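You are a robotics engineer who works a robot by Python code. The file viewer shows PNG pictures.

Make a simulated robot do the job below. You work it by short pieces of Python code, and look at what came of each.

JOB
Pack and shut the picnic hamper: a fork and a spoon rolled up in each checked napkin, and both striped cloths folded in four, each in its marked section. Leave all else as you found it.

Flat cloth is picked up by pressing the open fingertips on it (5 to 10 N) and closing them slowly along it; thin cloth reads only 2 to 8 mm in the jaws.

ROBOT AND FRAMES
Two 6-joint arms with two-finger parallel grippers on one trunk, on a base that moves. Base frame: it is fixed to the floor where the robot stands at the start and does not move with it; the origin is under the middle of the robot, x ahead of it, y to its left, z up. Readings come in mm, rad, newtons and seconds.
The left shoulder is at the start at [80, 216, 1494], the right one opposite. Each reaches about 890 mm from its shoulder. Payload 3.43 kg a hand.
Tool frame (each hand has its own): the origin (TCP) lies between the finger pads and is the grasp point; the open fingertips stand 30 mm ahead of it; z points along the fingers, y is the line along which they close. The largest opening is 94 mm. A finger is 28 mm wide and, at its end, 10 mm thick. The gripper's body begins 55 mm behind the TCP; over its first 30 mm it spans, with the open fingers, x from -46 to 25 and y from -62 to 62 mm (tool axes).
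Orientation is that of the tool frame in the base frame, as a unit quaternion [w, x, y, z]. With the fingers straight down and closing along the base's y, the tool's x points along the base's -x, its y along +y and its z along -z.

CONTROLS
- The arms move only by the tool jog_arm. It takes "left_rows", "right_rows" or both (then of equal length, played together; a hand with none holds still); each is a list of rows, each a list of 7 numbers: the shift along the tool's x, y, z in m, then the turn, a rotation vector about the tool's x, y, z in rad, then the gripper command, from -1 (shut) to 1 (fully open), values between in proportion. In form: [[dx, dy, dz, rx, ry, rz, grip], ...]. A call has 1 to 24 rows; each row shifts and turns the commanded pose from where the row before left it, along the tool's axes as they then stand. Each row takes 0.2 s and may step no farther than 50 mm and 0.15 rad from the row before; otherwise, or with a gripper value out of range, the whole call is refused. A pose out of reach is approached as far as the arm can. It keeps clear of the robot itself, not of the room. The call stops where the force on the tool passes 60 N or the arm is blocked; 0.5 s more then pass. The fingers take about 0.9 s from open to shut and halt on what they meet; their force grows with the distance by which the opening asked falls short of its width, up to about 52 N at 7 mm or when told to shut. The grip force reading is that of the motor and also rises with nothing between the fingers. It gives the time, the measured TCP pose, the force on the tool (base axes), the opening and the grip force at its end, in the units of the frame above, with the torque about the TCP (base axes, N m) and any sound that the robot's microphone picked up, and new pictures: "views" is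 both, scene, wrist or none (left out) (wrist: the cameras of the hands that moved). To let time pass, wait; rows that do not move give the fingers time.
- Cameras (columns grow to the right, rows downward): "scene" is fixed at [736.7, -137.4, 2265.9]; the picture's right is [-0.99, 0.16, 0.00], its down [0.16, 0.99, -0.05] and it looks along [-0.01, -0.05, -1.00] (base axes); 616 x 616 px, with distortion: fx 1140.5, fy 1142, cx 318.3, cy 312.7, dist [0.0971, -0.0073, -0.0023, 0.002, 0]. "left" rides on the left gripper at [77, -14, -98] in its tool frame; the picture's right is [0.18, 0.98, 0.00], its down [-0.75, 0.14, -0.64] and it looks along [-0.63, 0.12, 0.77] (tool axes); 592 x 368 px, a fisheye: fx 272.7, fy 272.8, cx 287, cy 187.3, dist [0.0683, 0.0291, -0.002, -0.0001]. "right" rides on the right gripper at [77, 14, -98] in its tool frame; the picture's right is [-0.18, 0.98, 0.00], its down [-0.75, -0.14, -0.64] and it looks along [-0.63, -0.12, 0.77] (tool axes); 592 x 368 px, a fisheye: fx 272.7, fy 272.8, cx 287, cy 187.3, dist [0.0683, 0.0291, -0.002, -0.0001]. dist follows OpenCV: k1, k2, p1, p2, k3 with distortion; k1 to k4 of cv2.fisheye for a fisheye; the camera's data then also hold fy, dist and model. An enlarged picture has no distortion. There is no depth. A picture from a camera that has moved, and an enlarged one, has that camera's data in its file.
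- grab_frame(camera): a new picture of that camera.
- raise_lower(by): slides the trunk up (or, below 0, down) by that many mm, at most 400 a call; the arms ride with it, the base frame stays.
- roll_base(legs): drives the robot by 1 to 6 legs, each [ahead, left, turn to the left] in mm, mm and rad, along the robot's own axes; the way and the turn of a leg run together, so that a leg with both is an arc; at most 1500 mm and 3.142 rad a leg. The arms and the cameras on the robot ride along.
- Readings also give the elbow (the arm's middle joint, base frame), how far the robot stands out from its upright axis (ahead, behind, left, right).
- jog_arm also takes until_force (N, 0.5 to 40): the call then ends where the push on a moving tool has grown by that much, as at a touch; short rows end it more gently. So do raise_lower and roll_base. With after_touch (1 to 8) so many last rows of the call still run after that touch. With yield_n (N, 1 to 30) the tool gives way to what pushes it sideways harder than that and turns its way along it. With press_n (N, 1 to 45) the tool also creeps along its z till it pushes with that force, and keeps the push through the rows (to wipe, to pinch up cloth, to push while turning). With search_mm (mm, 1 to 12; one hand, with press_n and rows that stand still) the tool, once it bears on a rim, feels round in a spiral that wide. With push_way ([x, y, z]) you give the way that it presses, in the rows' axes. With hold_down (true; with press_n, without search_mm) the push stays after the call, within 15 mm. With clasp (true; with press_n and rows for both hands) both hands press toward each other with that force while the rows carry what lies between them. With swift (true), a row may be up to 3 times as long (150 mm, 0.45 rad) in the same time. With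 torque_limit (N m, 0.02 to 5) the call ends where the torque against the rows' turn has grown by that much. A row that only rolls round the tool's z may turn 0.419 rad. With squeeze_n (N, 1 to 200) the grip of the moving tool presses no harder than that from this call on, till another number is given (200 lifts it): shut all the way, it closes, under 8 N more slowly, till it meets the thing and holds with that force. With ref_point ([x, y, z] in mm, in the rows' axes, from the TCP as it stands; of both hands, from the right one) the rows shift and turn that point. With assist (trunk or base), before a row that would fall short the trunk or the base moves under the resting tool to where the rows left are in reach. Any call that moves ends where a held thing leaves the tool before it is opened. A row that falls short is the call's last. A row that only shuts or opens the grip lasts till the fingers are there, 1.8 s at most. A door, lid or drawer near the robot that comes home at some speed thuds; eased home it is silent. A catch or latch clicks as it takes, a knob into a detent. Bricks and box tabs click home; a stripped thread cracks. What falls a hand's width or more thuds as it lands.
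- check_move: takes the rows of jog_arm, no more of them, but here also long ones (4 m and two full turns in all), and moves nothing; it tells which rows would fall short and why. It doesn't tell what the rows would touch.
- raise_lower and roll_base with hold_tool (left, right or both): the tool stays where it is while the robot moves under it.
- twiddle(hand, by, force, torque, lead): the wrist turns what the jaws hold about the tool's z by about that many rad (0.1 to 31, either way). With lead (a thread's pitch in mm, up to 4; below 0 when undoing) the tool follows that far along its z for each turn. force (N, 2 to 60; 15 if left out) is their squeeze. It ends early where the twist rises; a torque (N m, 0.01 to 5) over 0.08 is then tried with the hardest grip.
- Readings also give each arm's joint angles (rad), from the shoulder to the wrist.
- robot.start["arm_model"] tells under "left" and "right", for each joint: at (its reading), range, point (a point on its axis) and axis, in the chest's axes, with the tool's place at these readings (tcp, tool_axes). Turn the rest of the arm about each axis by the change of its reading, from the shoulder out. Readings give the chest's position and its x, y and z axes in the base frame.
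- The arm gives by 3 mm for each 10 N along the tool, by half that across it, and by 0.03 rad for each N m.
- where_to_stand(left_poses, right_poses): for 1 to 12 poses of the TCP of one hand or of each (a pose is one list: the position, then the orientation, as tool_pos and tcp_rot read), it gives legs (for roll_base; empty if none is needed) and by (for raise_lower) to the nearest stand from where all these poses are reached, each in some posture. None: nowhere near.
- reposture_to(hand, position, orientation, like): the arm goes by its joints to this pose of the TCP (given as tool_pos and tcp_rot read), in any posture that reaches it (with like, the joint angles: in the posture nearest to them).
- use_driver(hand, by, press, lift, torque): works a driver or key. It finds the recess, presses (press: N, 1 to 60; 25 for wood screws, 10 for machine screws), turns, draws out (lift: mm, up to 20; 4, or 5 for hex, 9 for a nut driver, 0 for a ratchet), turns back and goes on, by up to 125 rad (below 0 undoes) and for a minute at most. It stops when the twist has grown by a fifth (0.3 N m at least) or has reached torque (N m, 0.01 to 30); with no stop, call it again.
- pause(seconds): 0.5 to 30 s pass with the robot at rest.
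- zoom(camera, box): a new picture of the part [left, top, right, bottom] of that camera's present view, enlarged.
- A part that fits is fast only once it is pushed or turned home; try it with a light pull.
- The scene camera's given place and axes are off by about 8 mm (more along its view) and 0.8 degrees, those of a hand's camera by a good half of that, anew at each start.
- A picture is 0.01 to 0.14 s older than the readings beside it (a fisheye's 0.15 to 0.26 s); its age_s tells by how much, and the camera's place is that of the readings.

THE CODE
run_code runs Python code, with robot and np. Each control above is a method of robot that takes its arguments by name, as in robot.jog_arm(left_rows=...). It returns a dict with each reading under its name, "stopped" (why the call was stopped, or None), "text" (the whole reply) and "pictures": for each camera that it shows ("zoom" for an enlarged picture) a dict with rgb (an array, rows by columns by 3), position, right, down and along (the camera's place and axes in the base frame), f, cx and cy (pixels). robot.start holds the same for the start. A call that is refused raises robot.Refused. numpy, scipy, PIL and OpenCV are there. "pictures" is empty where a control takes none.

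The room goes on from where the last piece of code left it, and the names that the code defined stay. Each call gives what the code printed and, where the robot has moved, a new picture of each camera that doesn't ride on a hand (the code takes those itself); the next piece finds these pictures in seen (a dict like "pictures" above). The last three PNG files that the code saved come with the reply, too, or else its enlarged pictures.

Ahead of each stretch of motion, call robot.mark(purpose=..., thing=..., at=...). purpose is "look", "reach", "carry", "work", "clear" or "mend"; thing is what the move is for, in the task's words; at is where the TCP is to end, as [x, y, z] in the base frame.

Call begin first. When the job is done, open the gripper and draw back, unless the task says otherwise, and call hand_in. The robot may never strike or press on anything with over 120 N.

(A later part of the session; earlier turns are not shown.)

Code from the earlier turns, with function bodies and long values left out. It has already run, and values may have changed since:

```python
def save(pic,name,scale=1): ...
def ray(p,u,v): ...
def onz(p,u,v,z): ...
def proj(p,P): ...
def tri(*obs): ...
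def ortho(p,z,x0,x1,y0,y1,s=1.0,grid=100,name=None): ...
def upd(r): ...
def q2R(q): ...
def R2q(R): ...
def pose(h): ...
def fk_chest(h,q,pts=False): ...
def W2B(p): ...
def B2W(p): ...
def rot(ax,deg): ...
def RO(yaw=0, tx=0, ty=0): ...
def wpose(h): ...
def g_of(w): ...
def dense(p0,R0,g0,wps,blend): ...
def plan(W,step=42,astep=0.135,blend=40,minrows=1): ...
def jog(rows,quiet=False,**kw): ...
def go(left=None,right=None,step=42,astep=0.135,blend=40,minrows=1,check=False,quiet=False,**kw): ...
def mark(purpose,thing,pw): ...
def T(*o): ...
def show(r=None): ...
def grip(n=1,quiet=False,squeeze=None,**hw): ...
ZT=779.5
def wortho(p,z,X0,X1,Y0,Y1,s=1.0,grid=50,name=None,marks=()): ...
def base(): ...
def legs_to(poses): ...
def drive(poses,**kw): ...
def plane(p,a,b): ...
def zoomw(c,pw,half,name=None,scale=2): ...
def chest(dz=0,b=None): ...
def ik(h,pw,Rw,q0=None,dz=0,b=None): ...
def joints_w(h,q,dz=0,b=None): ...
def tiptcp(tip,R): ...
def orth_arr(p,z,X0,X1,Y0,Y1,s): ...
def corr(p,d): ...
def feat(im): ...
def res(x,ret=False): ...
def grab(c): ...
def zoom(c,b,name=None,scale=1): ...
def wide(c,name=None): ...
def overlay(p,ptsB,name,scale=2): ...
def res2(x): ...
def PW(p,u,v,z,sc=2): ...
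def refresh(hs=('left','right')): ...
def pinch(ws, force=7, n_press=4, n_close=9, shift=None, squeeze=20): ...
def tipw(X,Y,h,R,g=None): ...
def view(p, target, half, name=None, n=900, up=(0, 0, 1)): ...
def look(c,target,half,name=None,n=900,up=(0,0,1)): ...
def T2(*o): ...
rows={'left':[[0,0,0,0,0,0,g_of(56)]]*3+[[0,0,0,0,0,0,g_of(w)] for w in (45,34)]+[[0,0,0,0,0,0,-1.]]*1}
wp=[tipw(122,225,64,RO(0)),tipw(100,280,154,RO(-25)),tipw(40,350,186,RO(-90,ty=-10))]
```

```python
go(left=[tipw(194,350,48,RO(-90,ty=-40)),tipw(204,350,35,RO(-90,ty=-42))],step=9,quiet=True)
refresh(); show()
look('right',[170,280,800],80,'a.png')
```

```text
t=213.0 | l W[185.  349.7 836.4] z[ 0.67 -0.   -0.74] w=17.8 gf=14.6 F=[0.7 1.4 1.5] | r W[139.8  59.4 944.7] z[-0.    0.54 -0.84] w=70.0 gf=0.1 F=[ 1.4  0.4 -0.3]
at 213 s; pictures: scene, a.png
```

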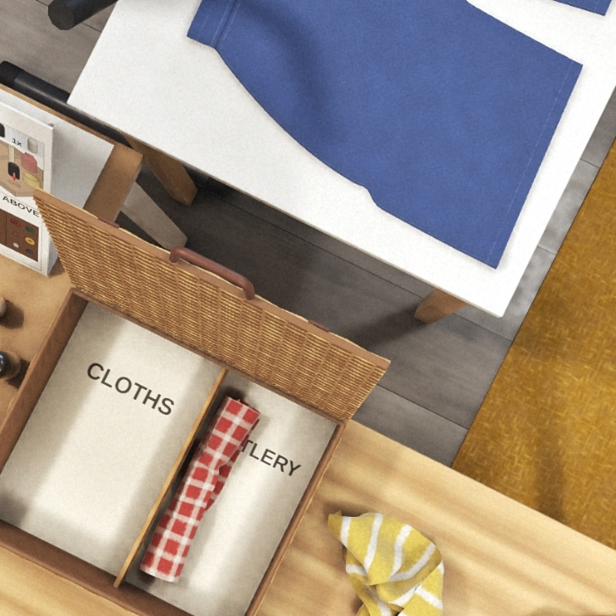

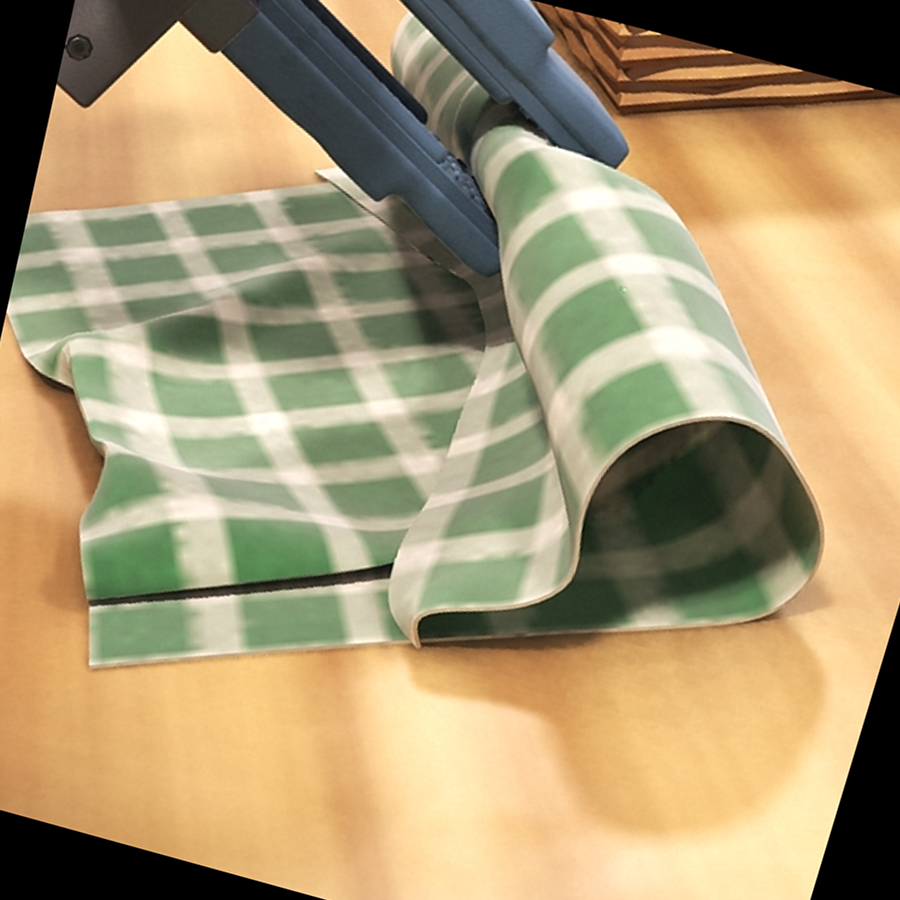

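```python
for ty in(0,8): print(round(ik('left',*tipw(216,350,6,RO(-90,ty=ty))[:2])[1]))
go(left=[tipw(212,350,22,RO(-90,ty=-18)),tipw(216,350,6,RO(-90,ty=0))],step=9,astep=0.1)
refresh()
look('right',[190,280,800],80,'a.png')
grip(left=34)
look('right',[190,280,800],80,'b.png')
```

```text
0
0
t=215.2 | l W[216.4 350.6 817. ] z[ 0.  0. -1.] w=17.8 gf=15.2 F=[-0.7  1.1  0.8] | r W[139.8  61.1 944. ] z[-0.    0.54 -0.84] w=70.0 gf=0.2 F=[0.8 0.4 0.3] 
t=216.0 | l W[216.  350.6 816.9] z[ 0.  0. -1.] w=33.9 gf=0.0 F=[-1.   0.5  1. ] | r W[139.6  61.  944.2] z[-0.    0.54 -0.84] w=70.0 gf=0.1 F=[0.9 0.5 0.2] 
   {'left_mean force': [1.05, 0.45, 0.79], 'right_mean force': [-0.14, -1.06, 0.15]}
at 216 s; pictures: scene, a.png, b.png
```

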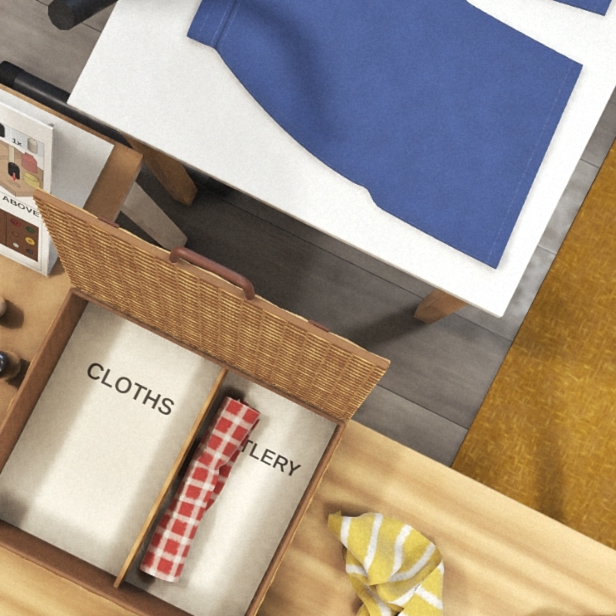

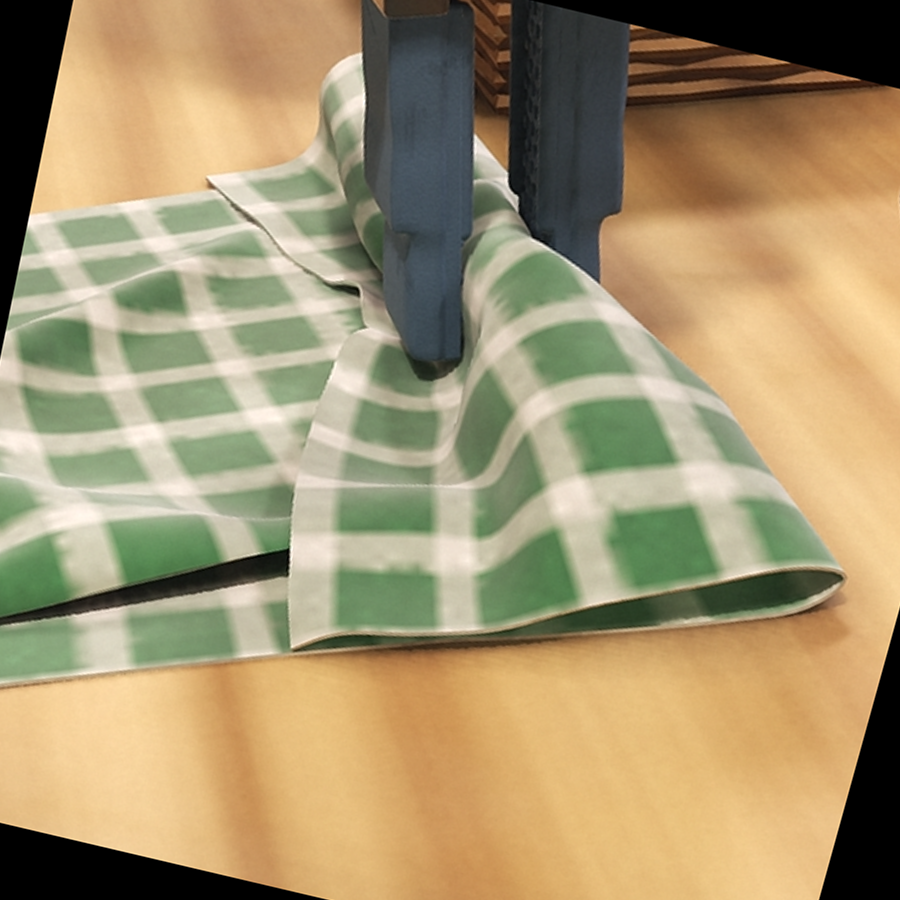

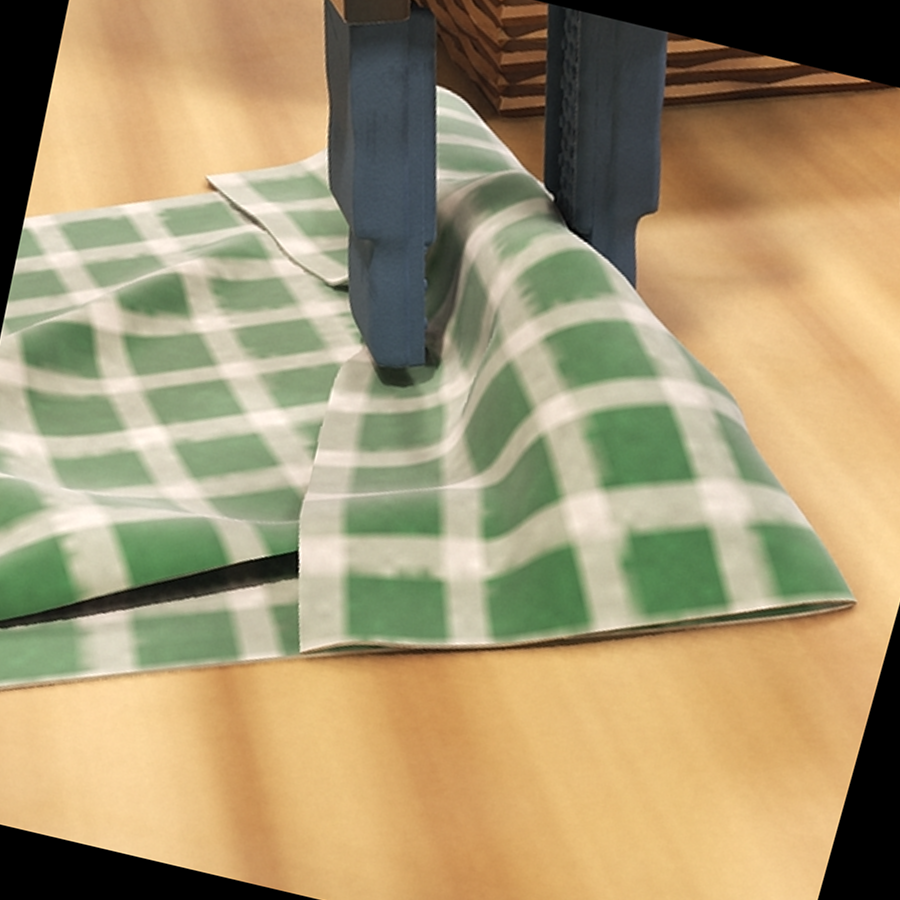

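```python
mark('reach','green checked napkin',[90,430,811])
go(left=[tipw(214,351,55,RO(-90)),([110,440,890],RO(-90),g_of(36))],right=[([130,130,935],RO(84,tx=20)),([110,250,890],RO(90),g_of(36))],step=32,blend=25)
refresh()
wortho(wide('left'),ZT+2,30,280,260,520,3.5,grid=10,name='a.png'); wortho(wide('right'),ZT+2,30,280,170,430,3.5,grid=10,name='b.png')
look('right',[110,265,785],60,'c.png',700,up=(1,0,0))
```

```text
t=218.5 | l W[109.8 440.2 890.1] z[-0.01 -0.   -1.  ] w=36.8 gf=0.0 F=[ 0.7  1.2 -0.6] | r W[109.4 250.3 890.6] z[ 0.  0. -1.] w=36.4 gf=0.1 F=[-1.4  2.   0.9]
at 218 s; pictures: scene, a.png, b.png, c.png
```

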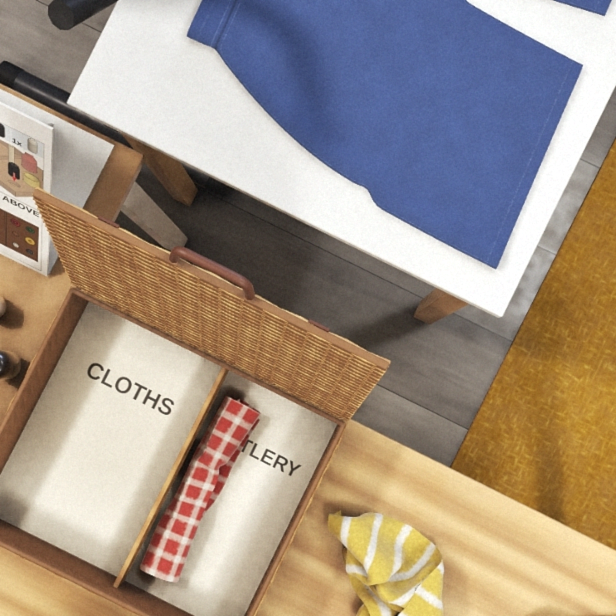

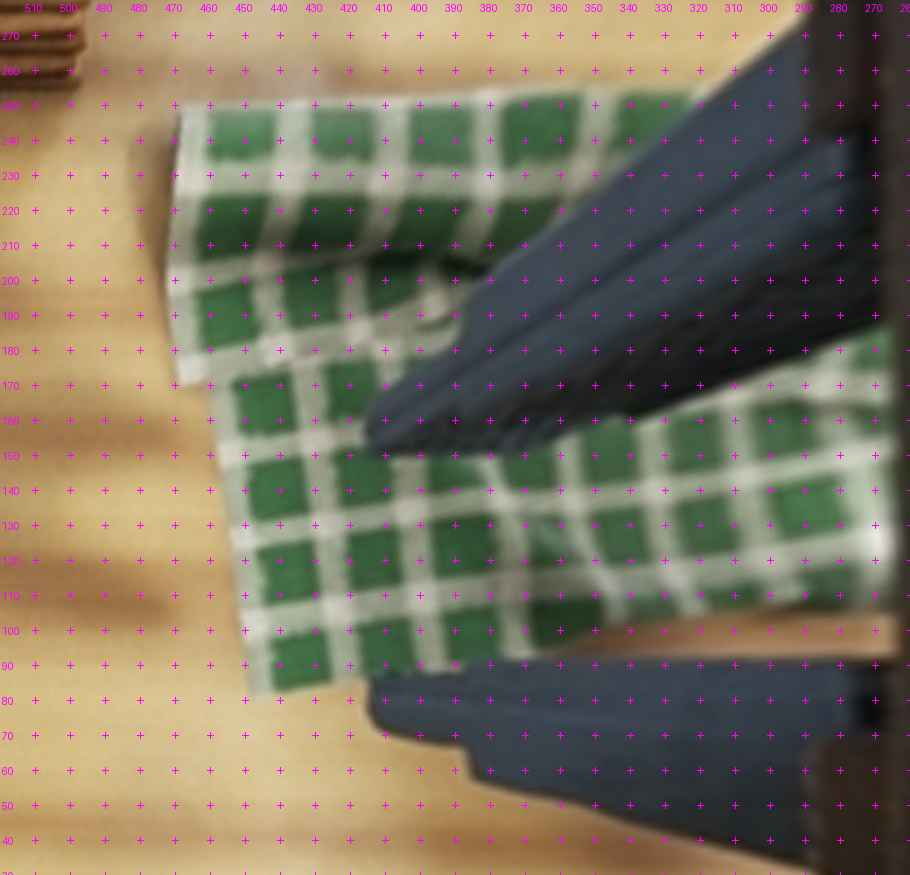

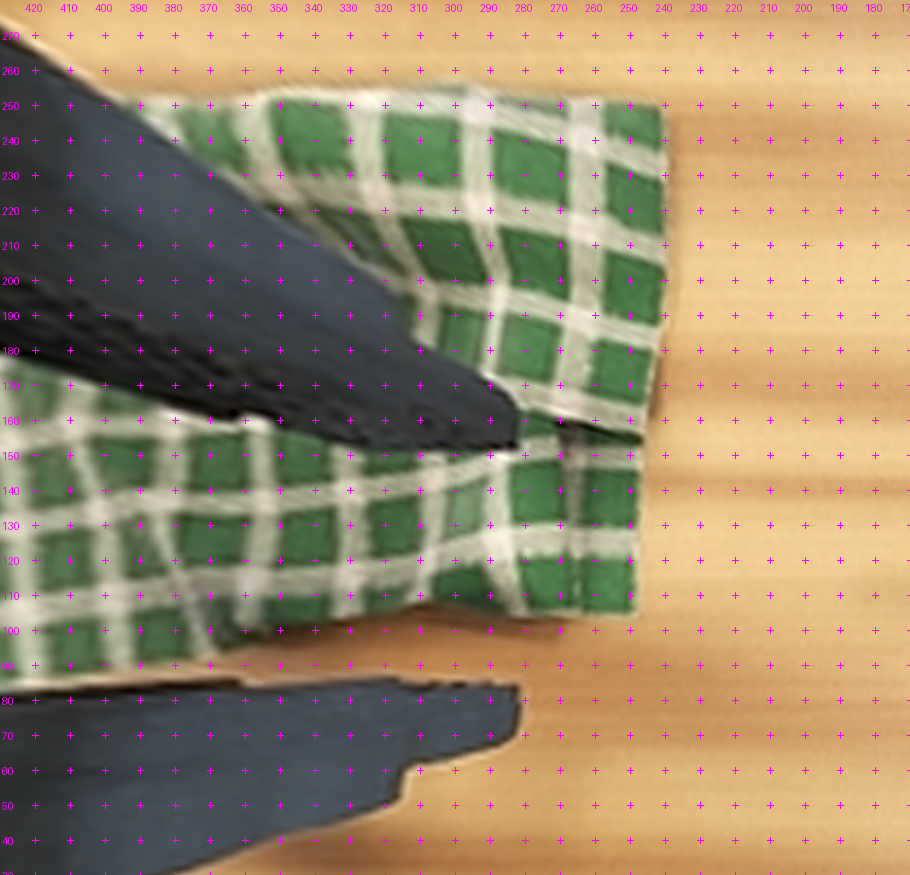

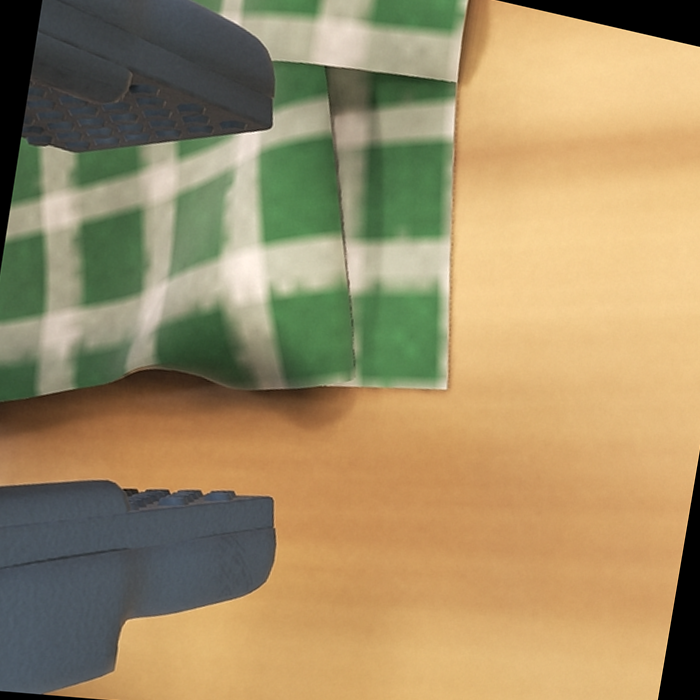

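```python
go(left=[([88,416,850],RO(-83)),([87,415,812.5],RO(-82),g_of(36))],right=[([105,251,850],RO(90)),([105,251,812.5],RO(90),g_of(36))],step=16,quiet=True)
pinch({'left':36,'right':36},n_press=3,n_close=5)
refresh()
mark('work','green checked napkin',[255,436,830])
RL,RR_=RO(-90),RO(90)
go(left=[tipw(98,432,38,RO(-86)),tipw(135,436,82,RL)],right=[tipw(110,236,34,RR_),tipw(140,233,70,RR_)],step=12)
refresh()
wide('left','a.png'); wide('right','b.png')
```

```text
t=223.8 | l W[ 89.1 414.3 811. ] z[ 0.01  0.   -1.  ] w=2.1 gf=21.9 F=[0.2 0.6 7.4] | r W[106.4 252.6 811.2] z[ 0.01 -0.   -1.  ] w=2.1 gf=21.9 F=[0.7 1.8 5.2] 
   {'left_mean force': [-0.58, -1.23, 6.48], 'right_mean force': [1.07, -0.69, 6.05]}
t=226.1 | l W[136.4 437.3 889.1] z[-0.01  0.01 -1.  ] w=1.8 gf=22.3 F=[-1.1  1.  -2.8] | r W[139.6 234.3 876.5] z[-0.   -0.01 -1.  ] w=1.8 gf=20.2 F=[-1.9  2.3 -0.7]
at 226 s; pictures: scene, a.png, b.png
```

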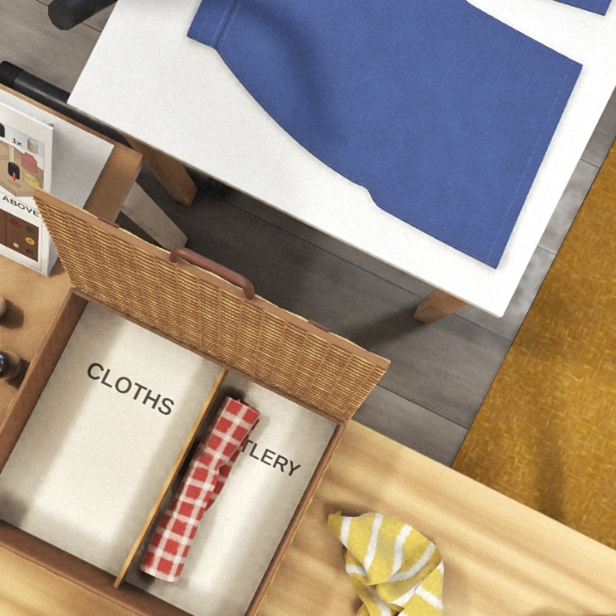

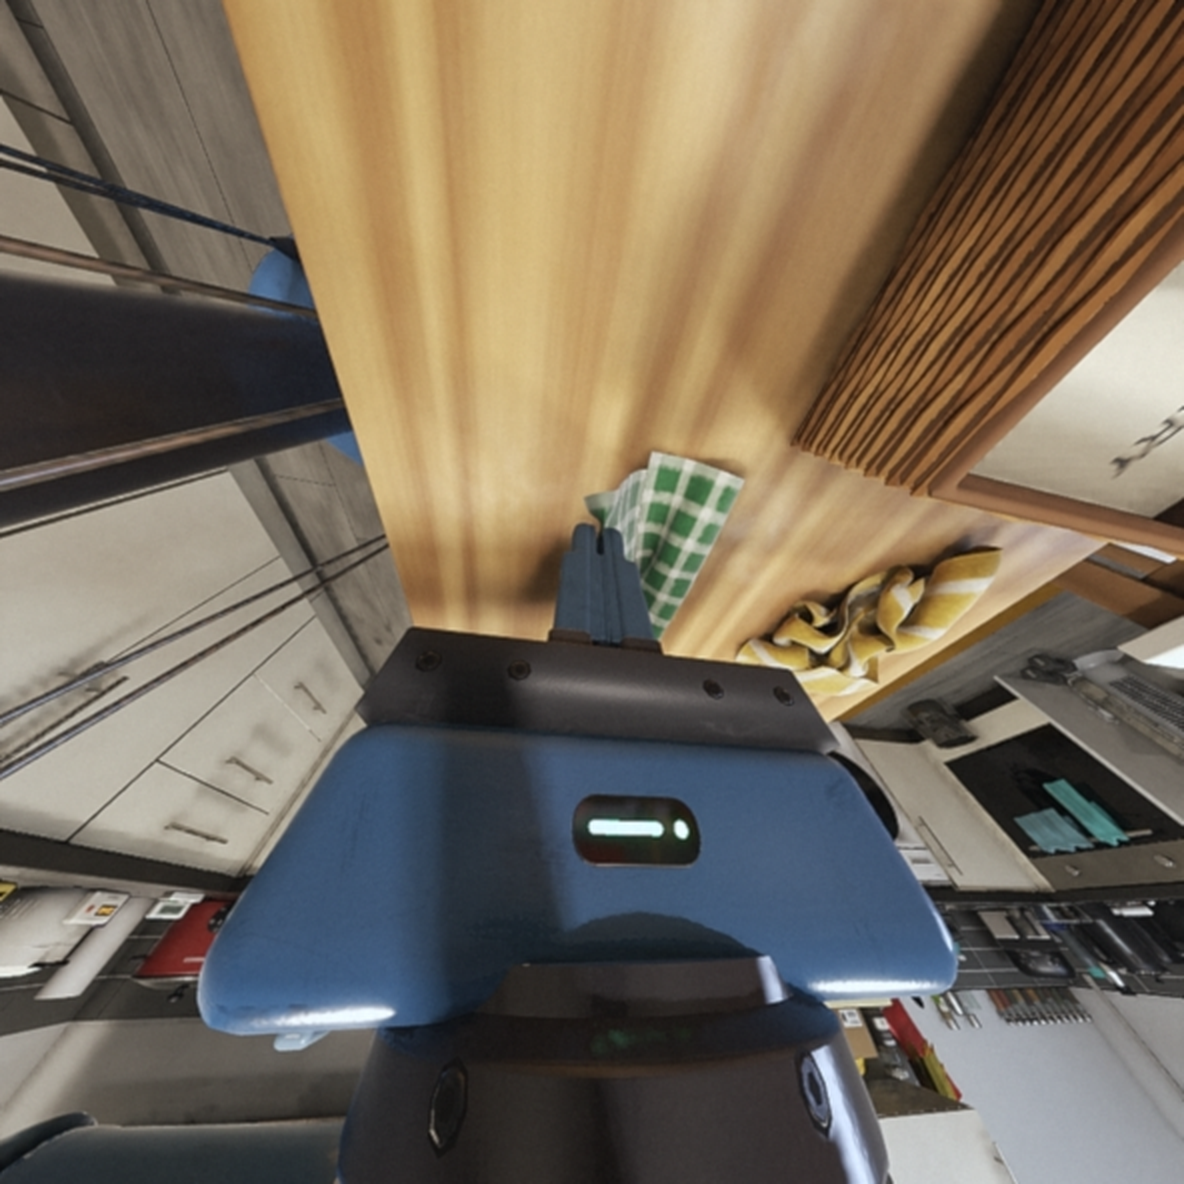

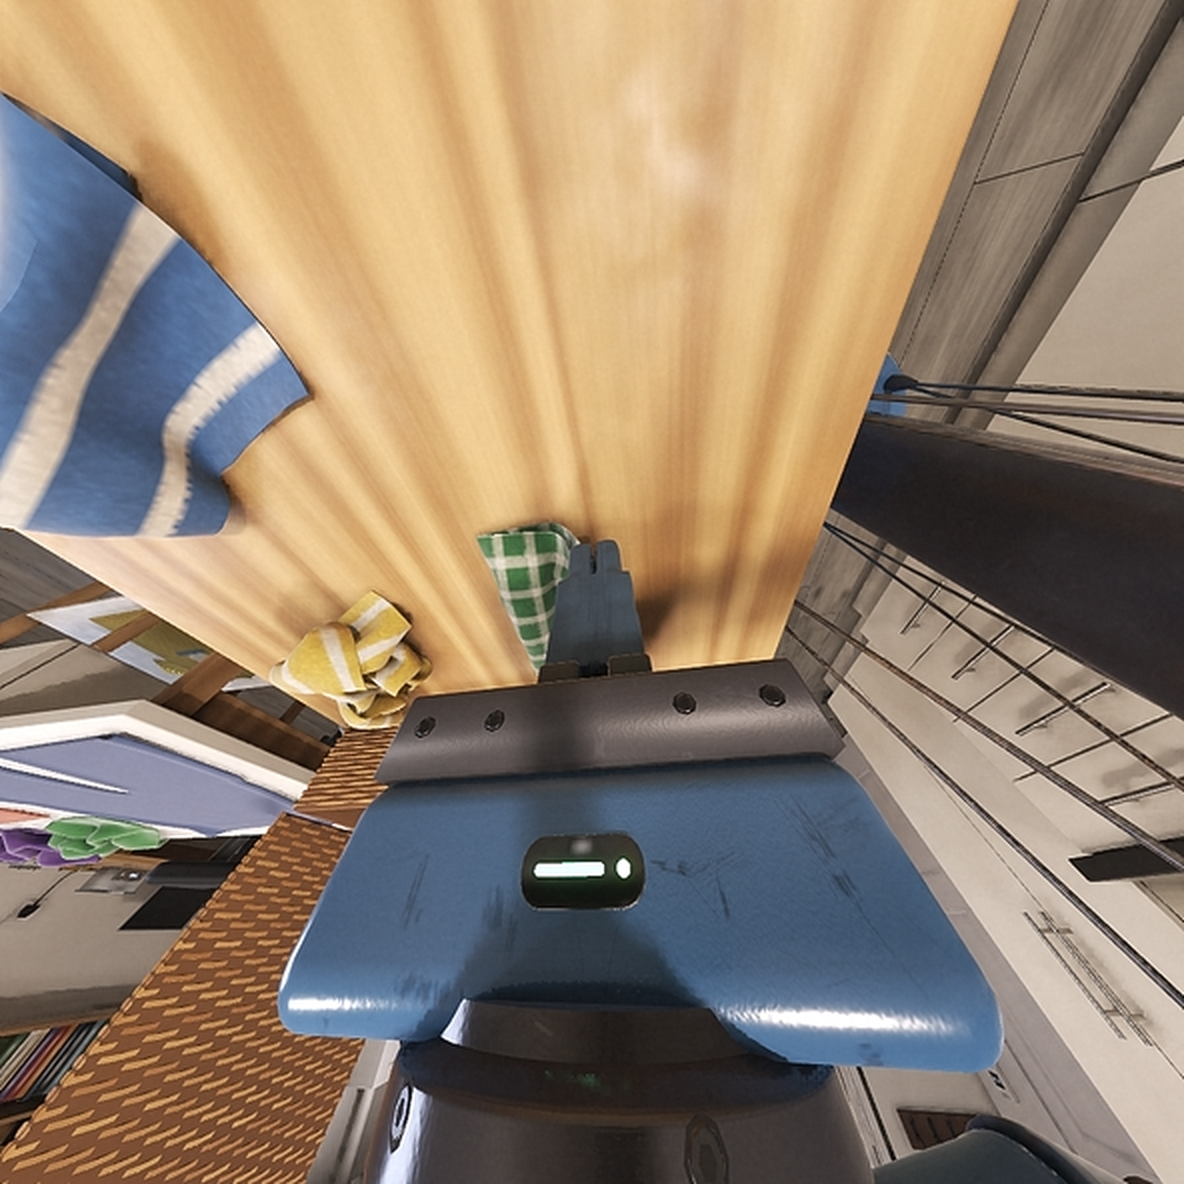

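```python
go(left=[tipw(182,436,94,RL),tipw(222,436,74,RL),tipw(246,436,36,RO(-90,ty=6))],right=[tipw(180,233,77,RR_),tipw(212,233,62,RR_),tipw(234,233,32,RO(90,ty=6))],step=11)
refresh()
wortho(wide('left'),ZT+10,120,300,300,520,4,grid=10,name='a.png'); wortho(wide('right'),ZT+10,120,300,180,400,4,grid=10,name='b.png')
look('right',[200,245,795],60,'c.png',700,up=(1,0,0))
```

```text
t=229.3 | l W[248.9 436.8 845. ] z[-0.1  0.  -1. ] w=1.8 gf=21.9 F=[ 1.4 -0.7 -2.4] | r W[237.  234.5 841.3] z[-0.1  -0.   -0.99] w=1.8 gf=20.5 F=[-0.5  1.6 -0.2]
at 229 s; pictures: scene, a.png, b.png, c.png
```

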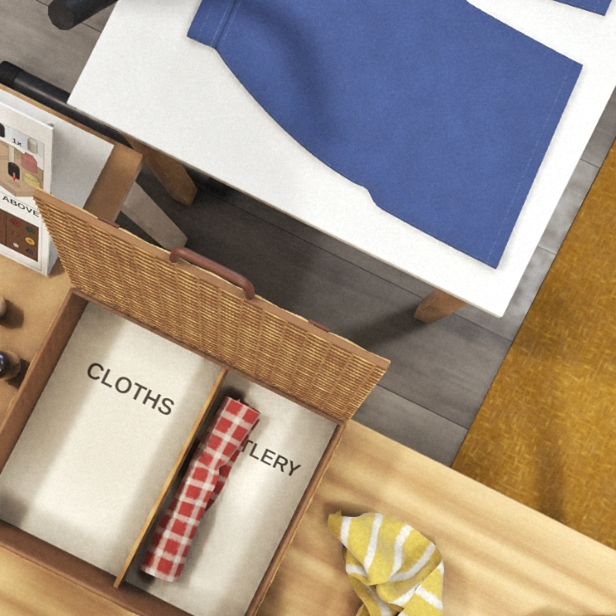

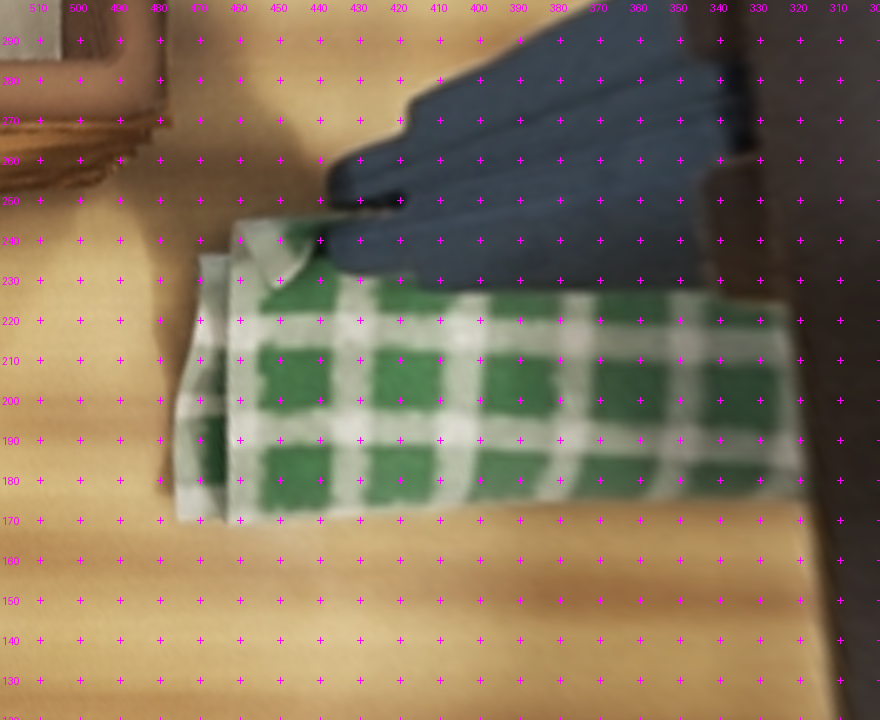

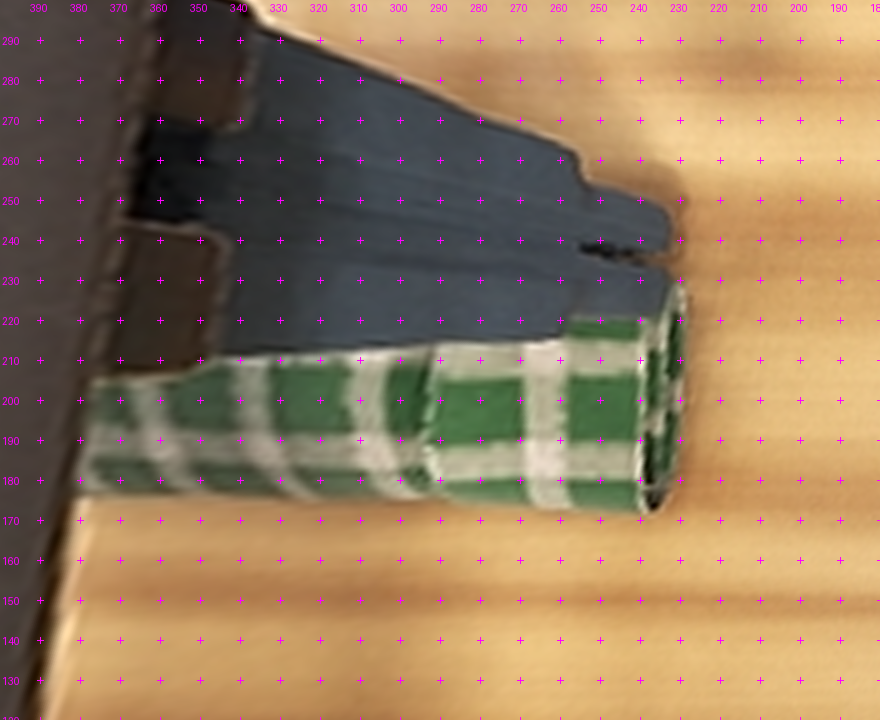

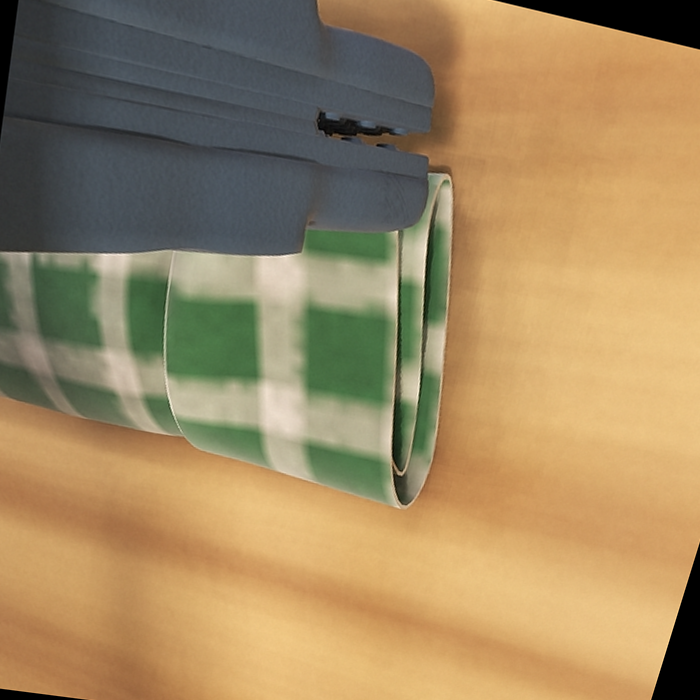

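```python
RL2,RR2=RO(-90,ty=12),RO(90,ty=12)
print([round(ik(h,*w[:2])[1]) for h,w in(('left',tipw(276,436,9,RL2)),('right',tipw(266,226,9,RR2)))])
go(left=[tipw(257,436,26,RL2),tipw(260,436,14,RL2)],right=[tipw(245,228,24,RR2),tipw(249,226,14,RR2)],step=7,astep=0.08,quiet=True)
grip(left=9,right=9,quiet=True)
mark('clear','green napkin roll',[215,350,885])
go(left=[tipw(265,436,9,RO(-90,ty=8)),tipw(277,436,9,RO(-90,ty=5))],right=[tipw(254,226,9,RR2),tipw(266,226,9,RR2)],step=8,blend=3,quiet=True)
go(left=[tipw(276,432,50,RO(-90,ty=3)),([235,385,895],RO(-90),g_of(60)),([215,350,885],RO(-90),g_of(75))],right=[tipw(264,222,55,RO(90,ty=8)),([215,150,910],RO(90,tx=15),g_of(30)),([200,90,915],RO(90,tx=25),g_of(70))],step=30,blend=25)
refresh()
wortho(wide('left'),ZT+12,130,310,200,510,3.5,grid=10,name='a.png'); look('right',[215,270,795],70,'b.png')
```

```text
[4, 0]
t=235.7 | l W[214.4 350.5 884.8] z[ 0.   -0.01 -1.  ] w=75.2 gf=0.1 F=[-0.6  0.3 -0.1] | r W[200.1  90.6 915.8] z[-0.    0.42 -0.91] w=70.3 gf=0.0 F=[-1.2  3.4 -1.7]
at 236 s; pictures: scene, a.png, b.png
```

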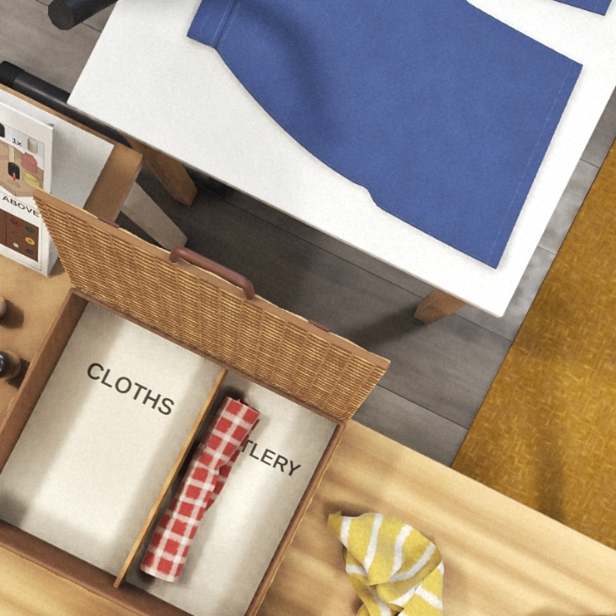

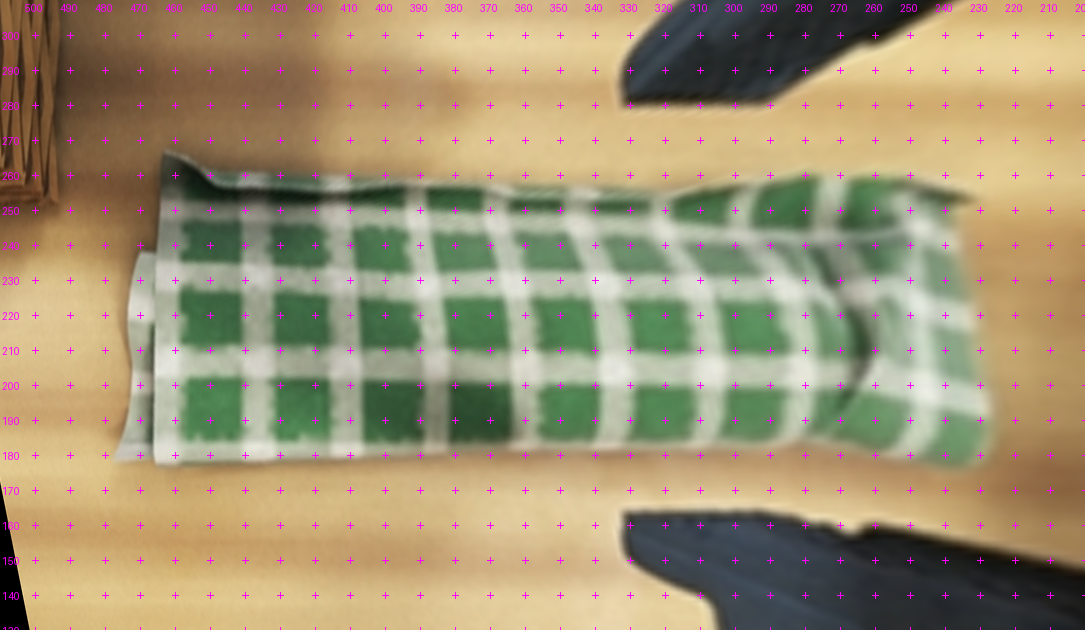

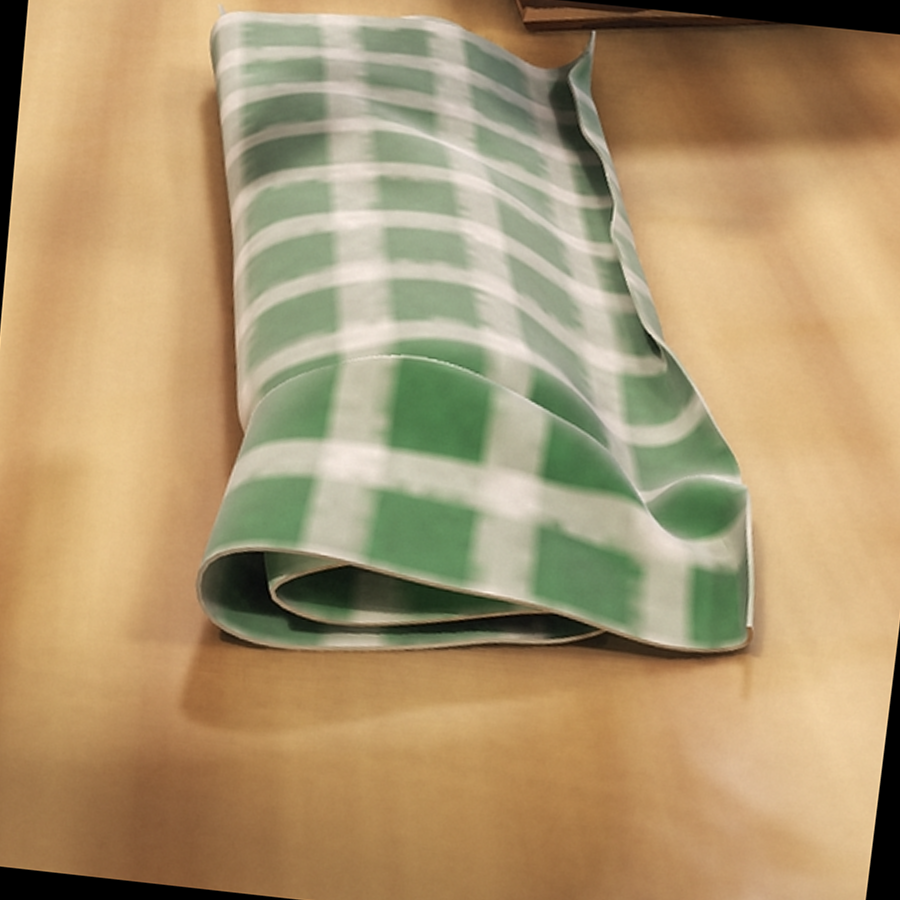

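```python
mark('reach','green napkin roll',[207.5,350,811])
go(left=[([207.5,350,850],RO(-89.5),g_of(65)),([207.5,350,813],RO(-89.5),g_of(65))],step=14,quiet=True)
rows={'left':[[0,0,0,0,0,0,g_of(65)]]*3+[[0,0,0,0,0,0,g_of(w)] for w in (52,38)]+[[0,0,0,0,0,0,-1.]]*1}
jog(rows,press_n=4,squeeze_n=18)
refresh()
look('right',[210,270,795],70,'a.png')
mark('carry','green napkin roll',[413,566,820])
go(left=[tipw(207,350,60,RO(-89.5)),tipw(212,360,95,RO(-87))],step=20)
refresh()
look('right',[215,280,850],80,'b.png'); wide('left','c.png')
```

```text
t=242.6 | l W[208.8 350.3 811.4] z[ 0.  0. -1.] w=19.9 gf=15.3 F=[1.9 0.  5. ] | r W[200.2  90.4 915.5] z[ 0.    0.42 -0.91] w=70.3 gf=0.2 F=[-0.8  3.6 -1.6] 
   {'left_mean force': [0.09, -0.48, 3.66], 'right_mean force': [3.6, -1.3, -1.43]}
t=244.2 | l W[212.5 360.5 902.5] z[-0.01  0.01 -1.  ] w=19.6 gf=14.4 F=[ 0.4 -1.7 -3.6] | r W[200.6  90.1 915.3] z[-0.    0.42 -0.91] w=70.3 gf=0.1 F=[-1.3  3.7 -1.6]
at 244 s; pictures: scene, a.png, b.png, c.png
```

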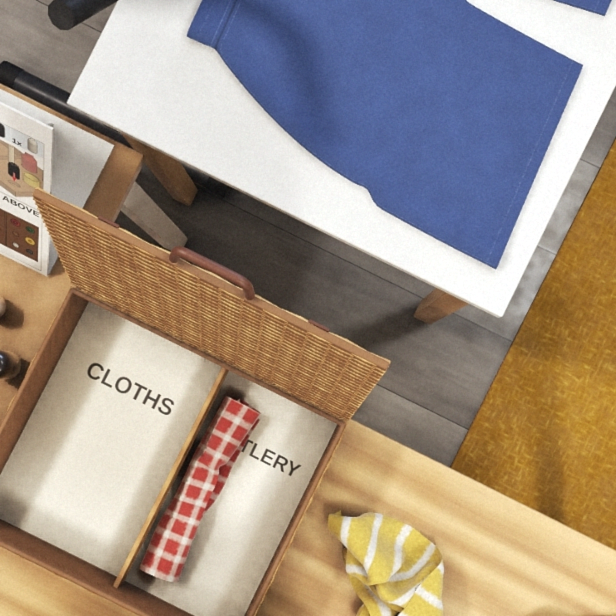

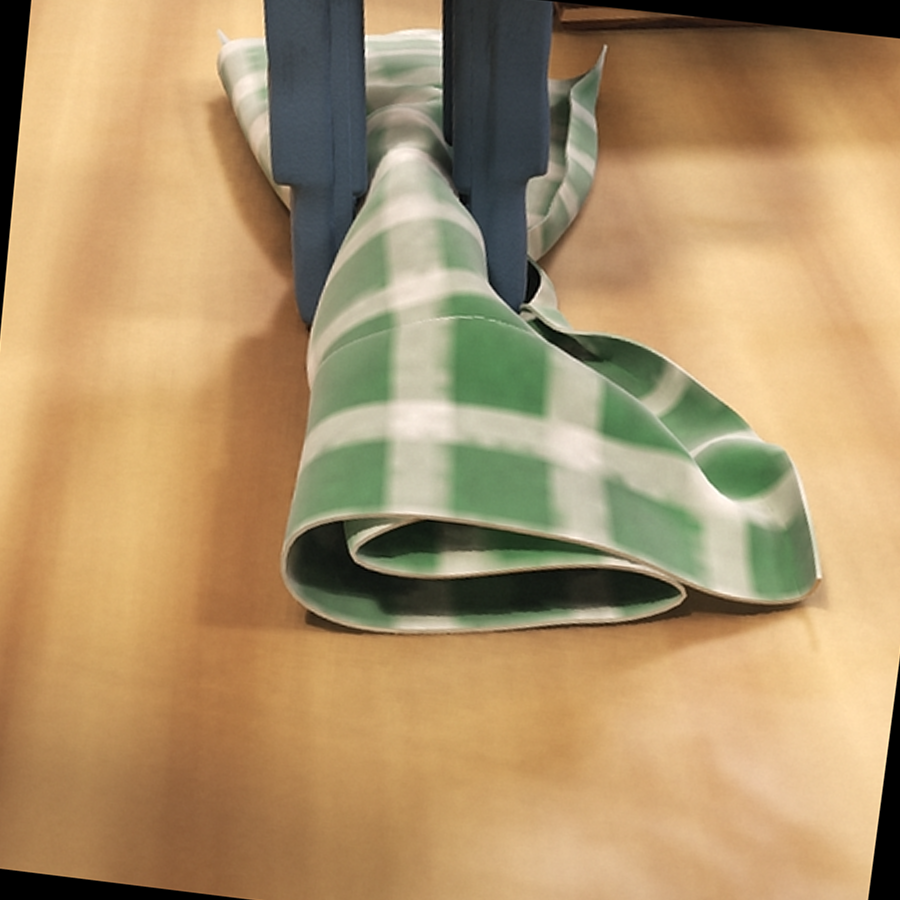

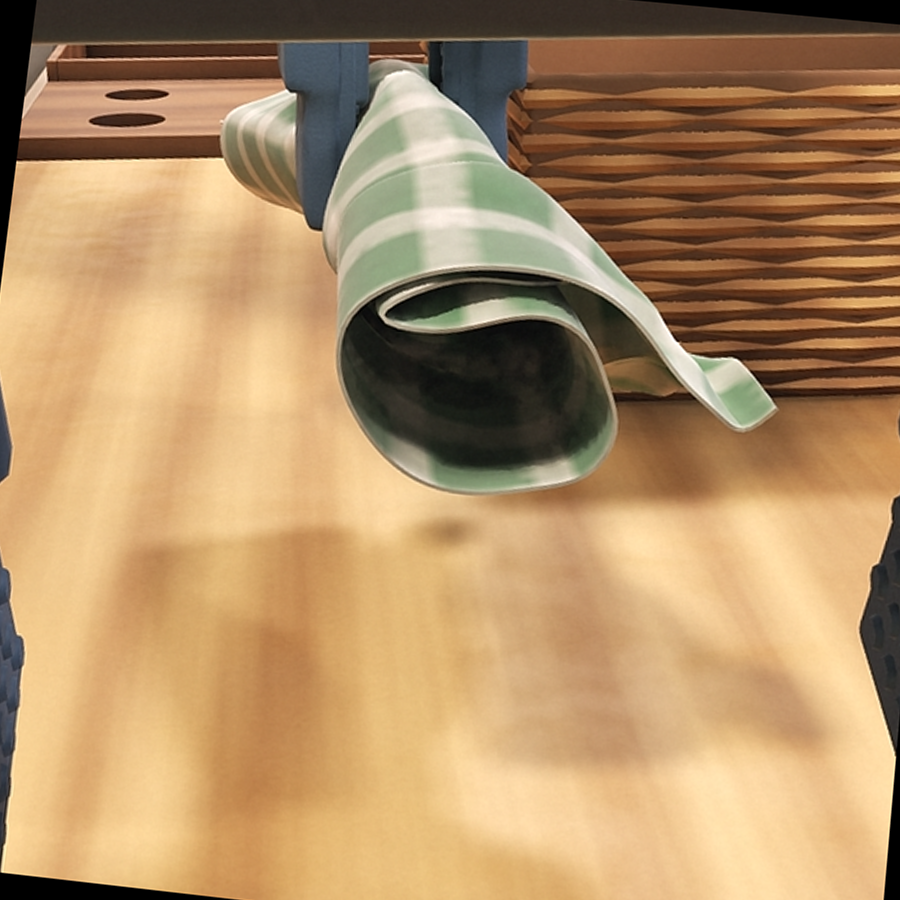

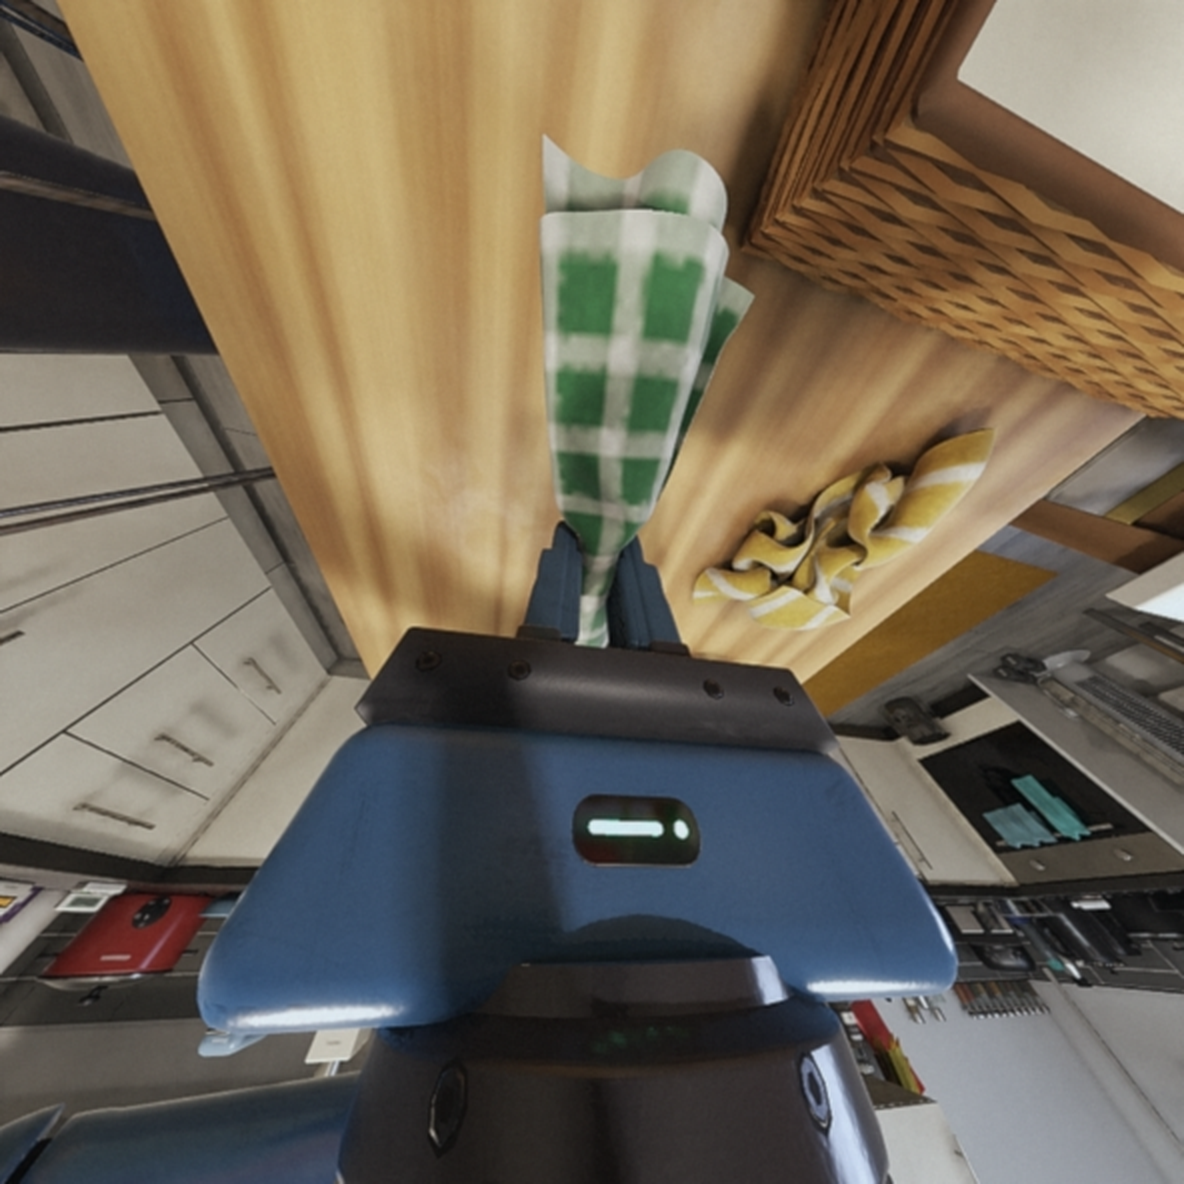

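```python
refresh(); show()
import inspect
pl=wide('left','l.png'); pr=wide('right','r.png'); ps=grab('scene'); save(ps['rgb'],'s.png') if False else None
from PIL import Image
Image.fromarray(ps['rgb']).resize((1232,1232)).save('s.png')
```

```text
t=244.2 | l W[211.6 360.2 902. ] z[-0.01  0.   -1.  ] w=19.6 gf=14.4 F=[ 0.4 -1.7 -3.6] | r W[200.5  88.6 915.8] z[ 0.    0.42 -0.91] w=70.3 gf=0.1 F=[-1.3  3.7 -1.6] 
at 244 s; pictures: l.png, r.png, s.png
```

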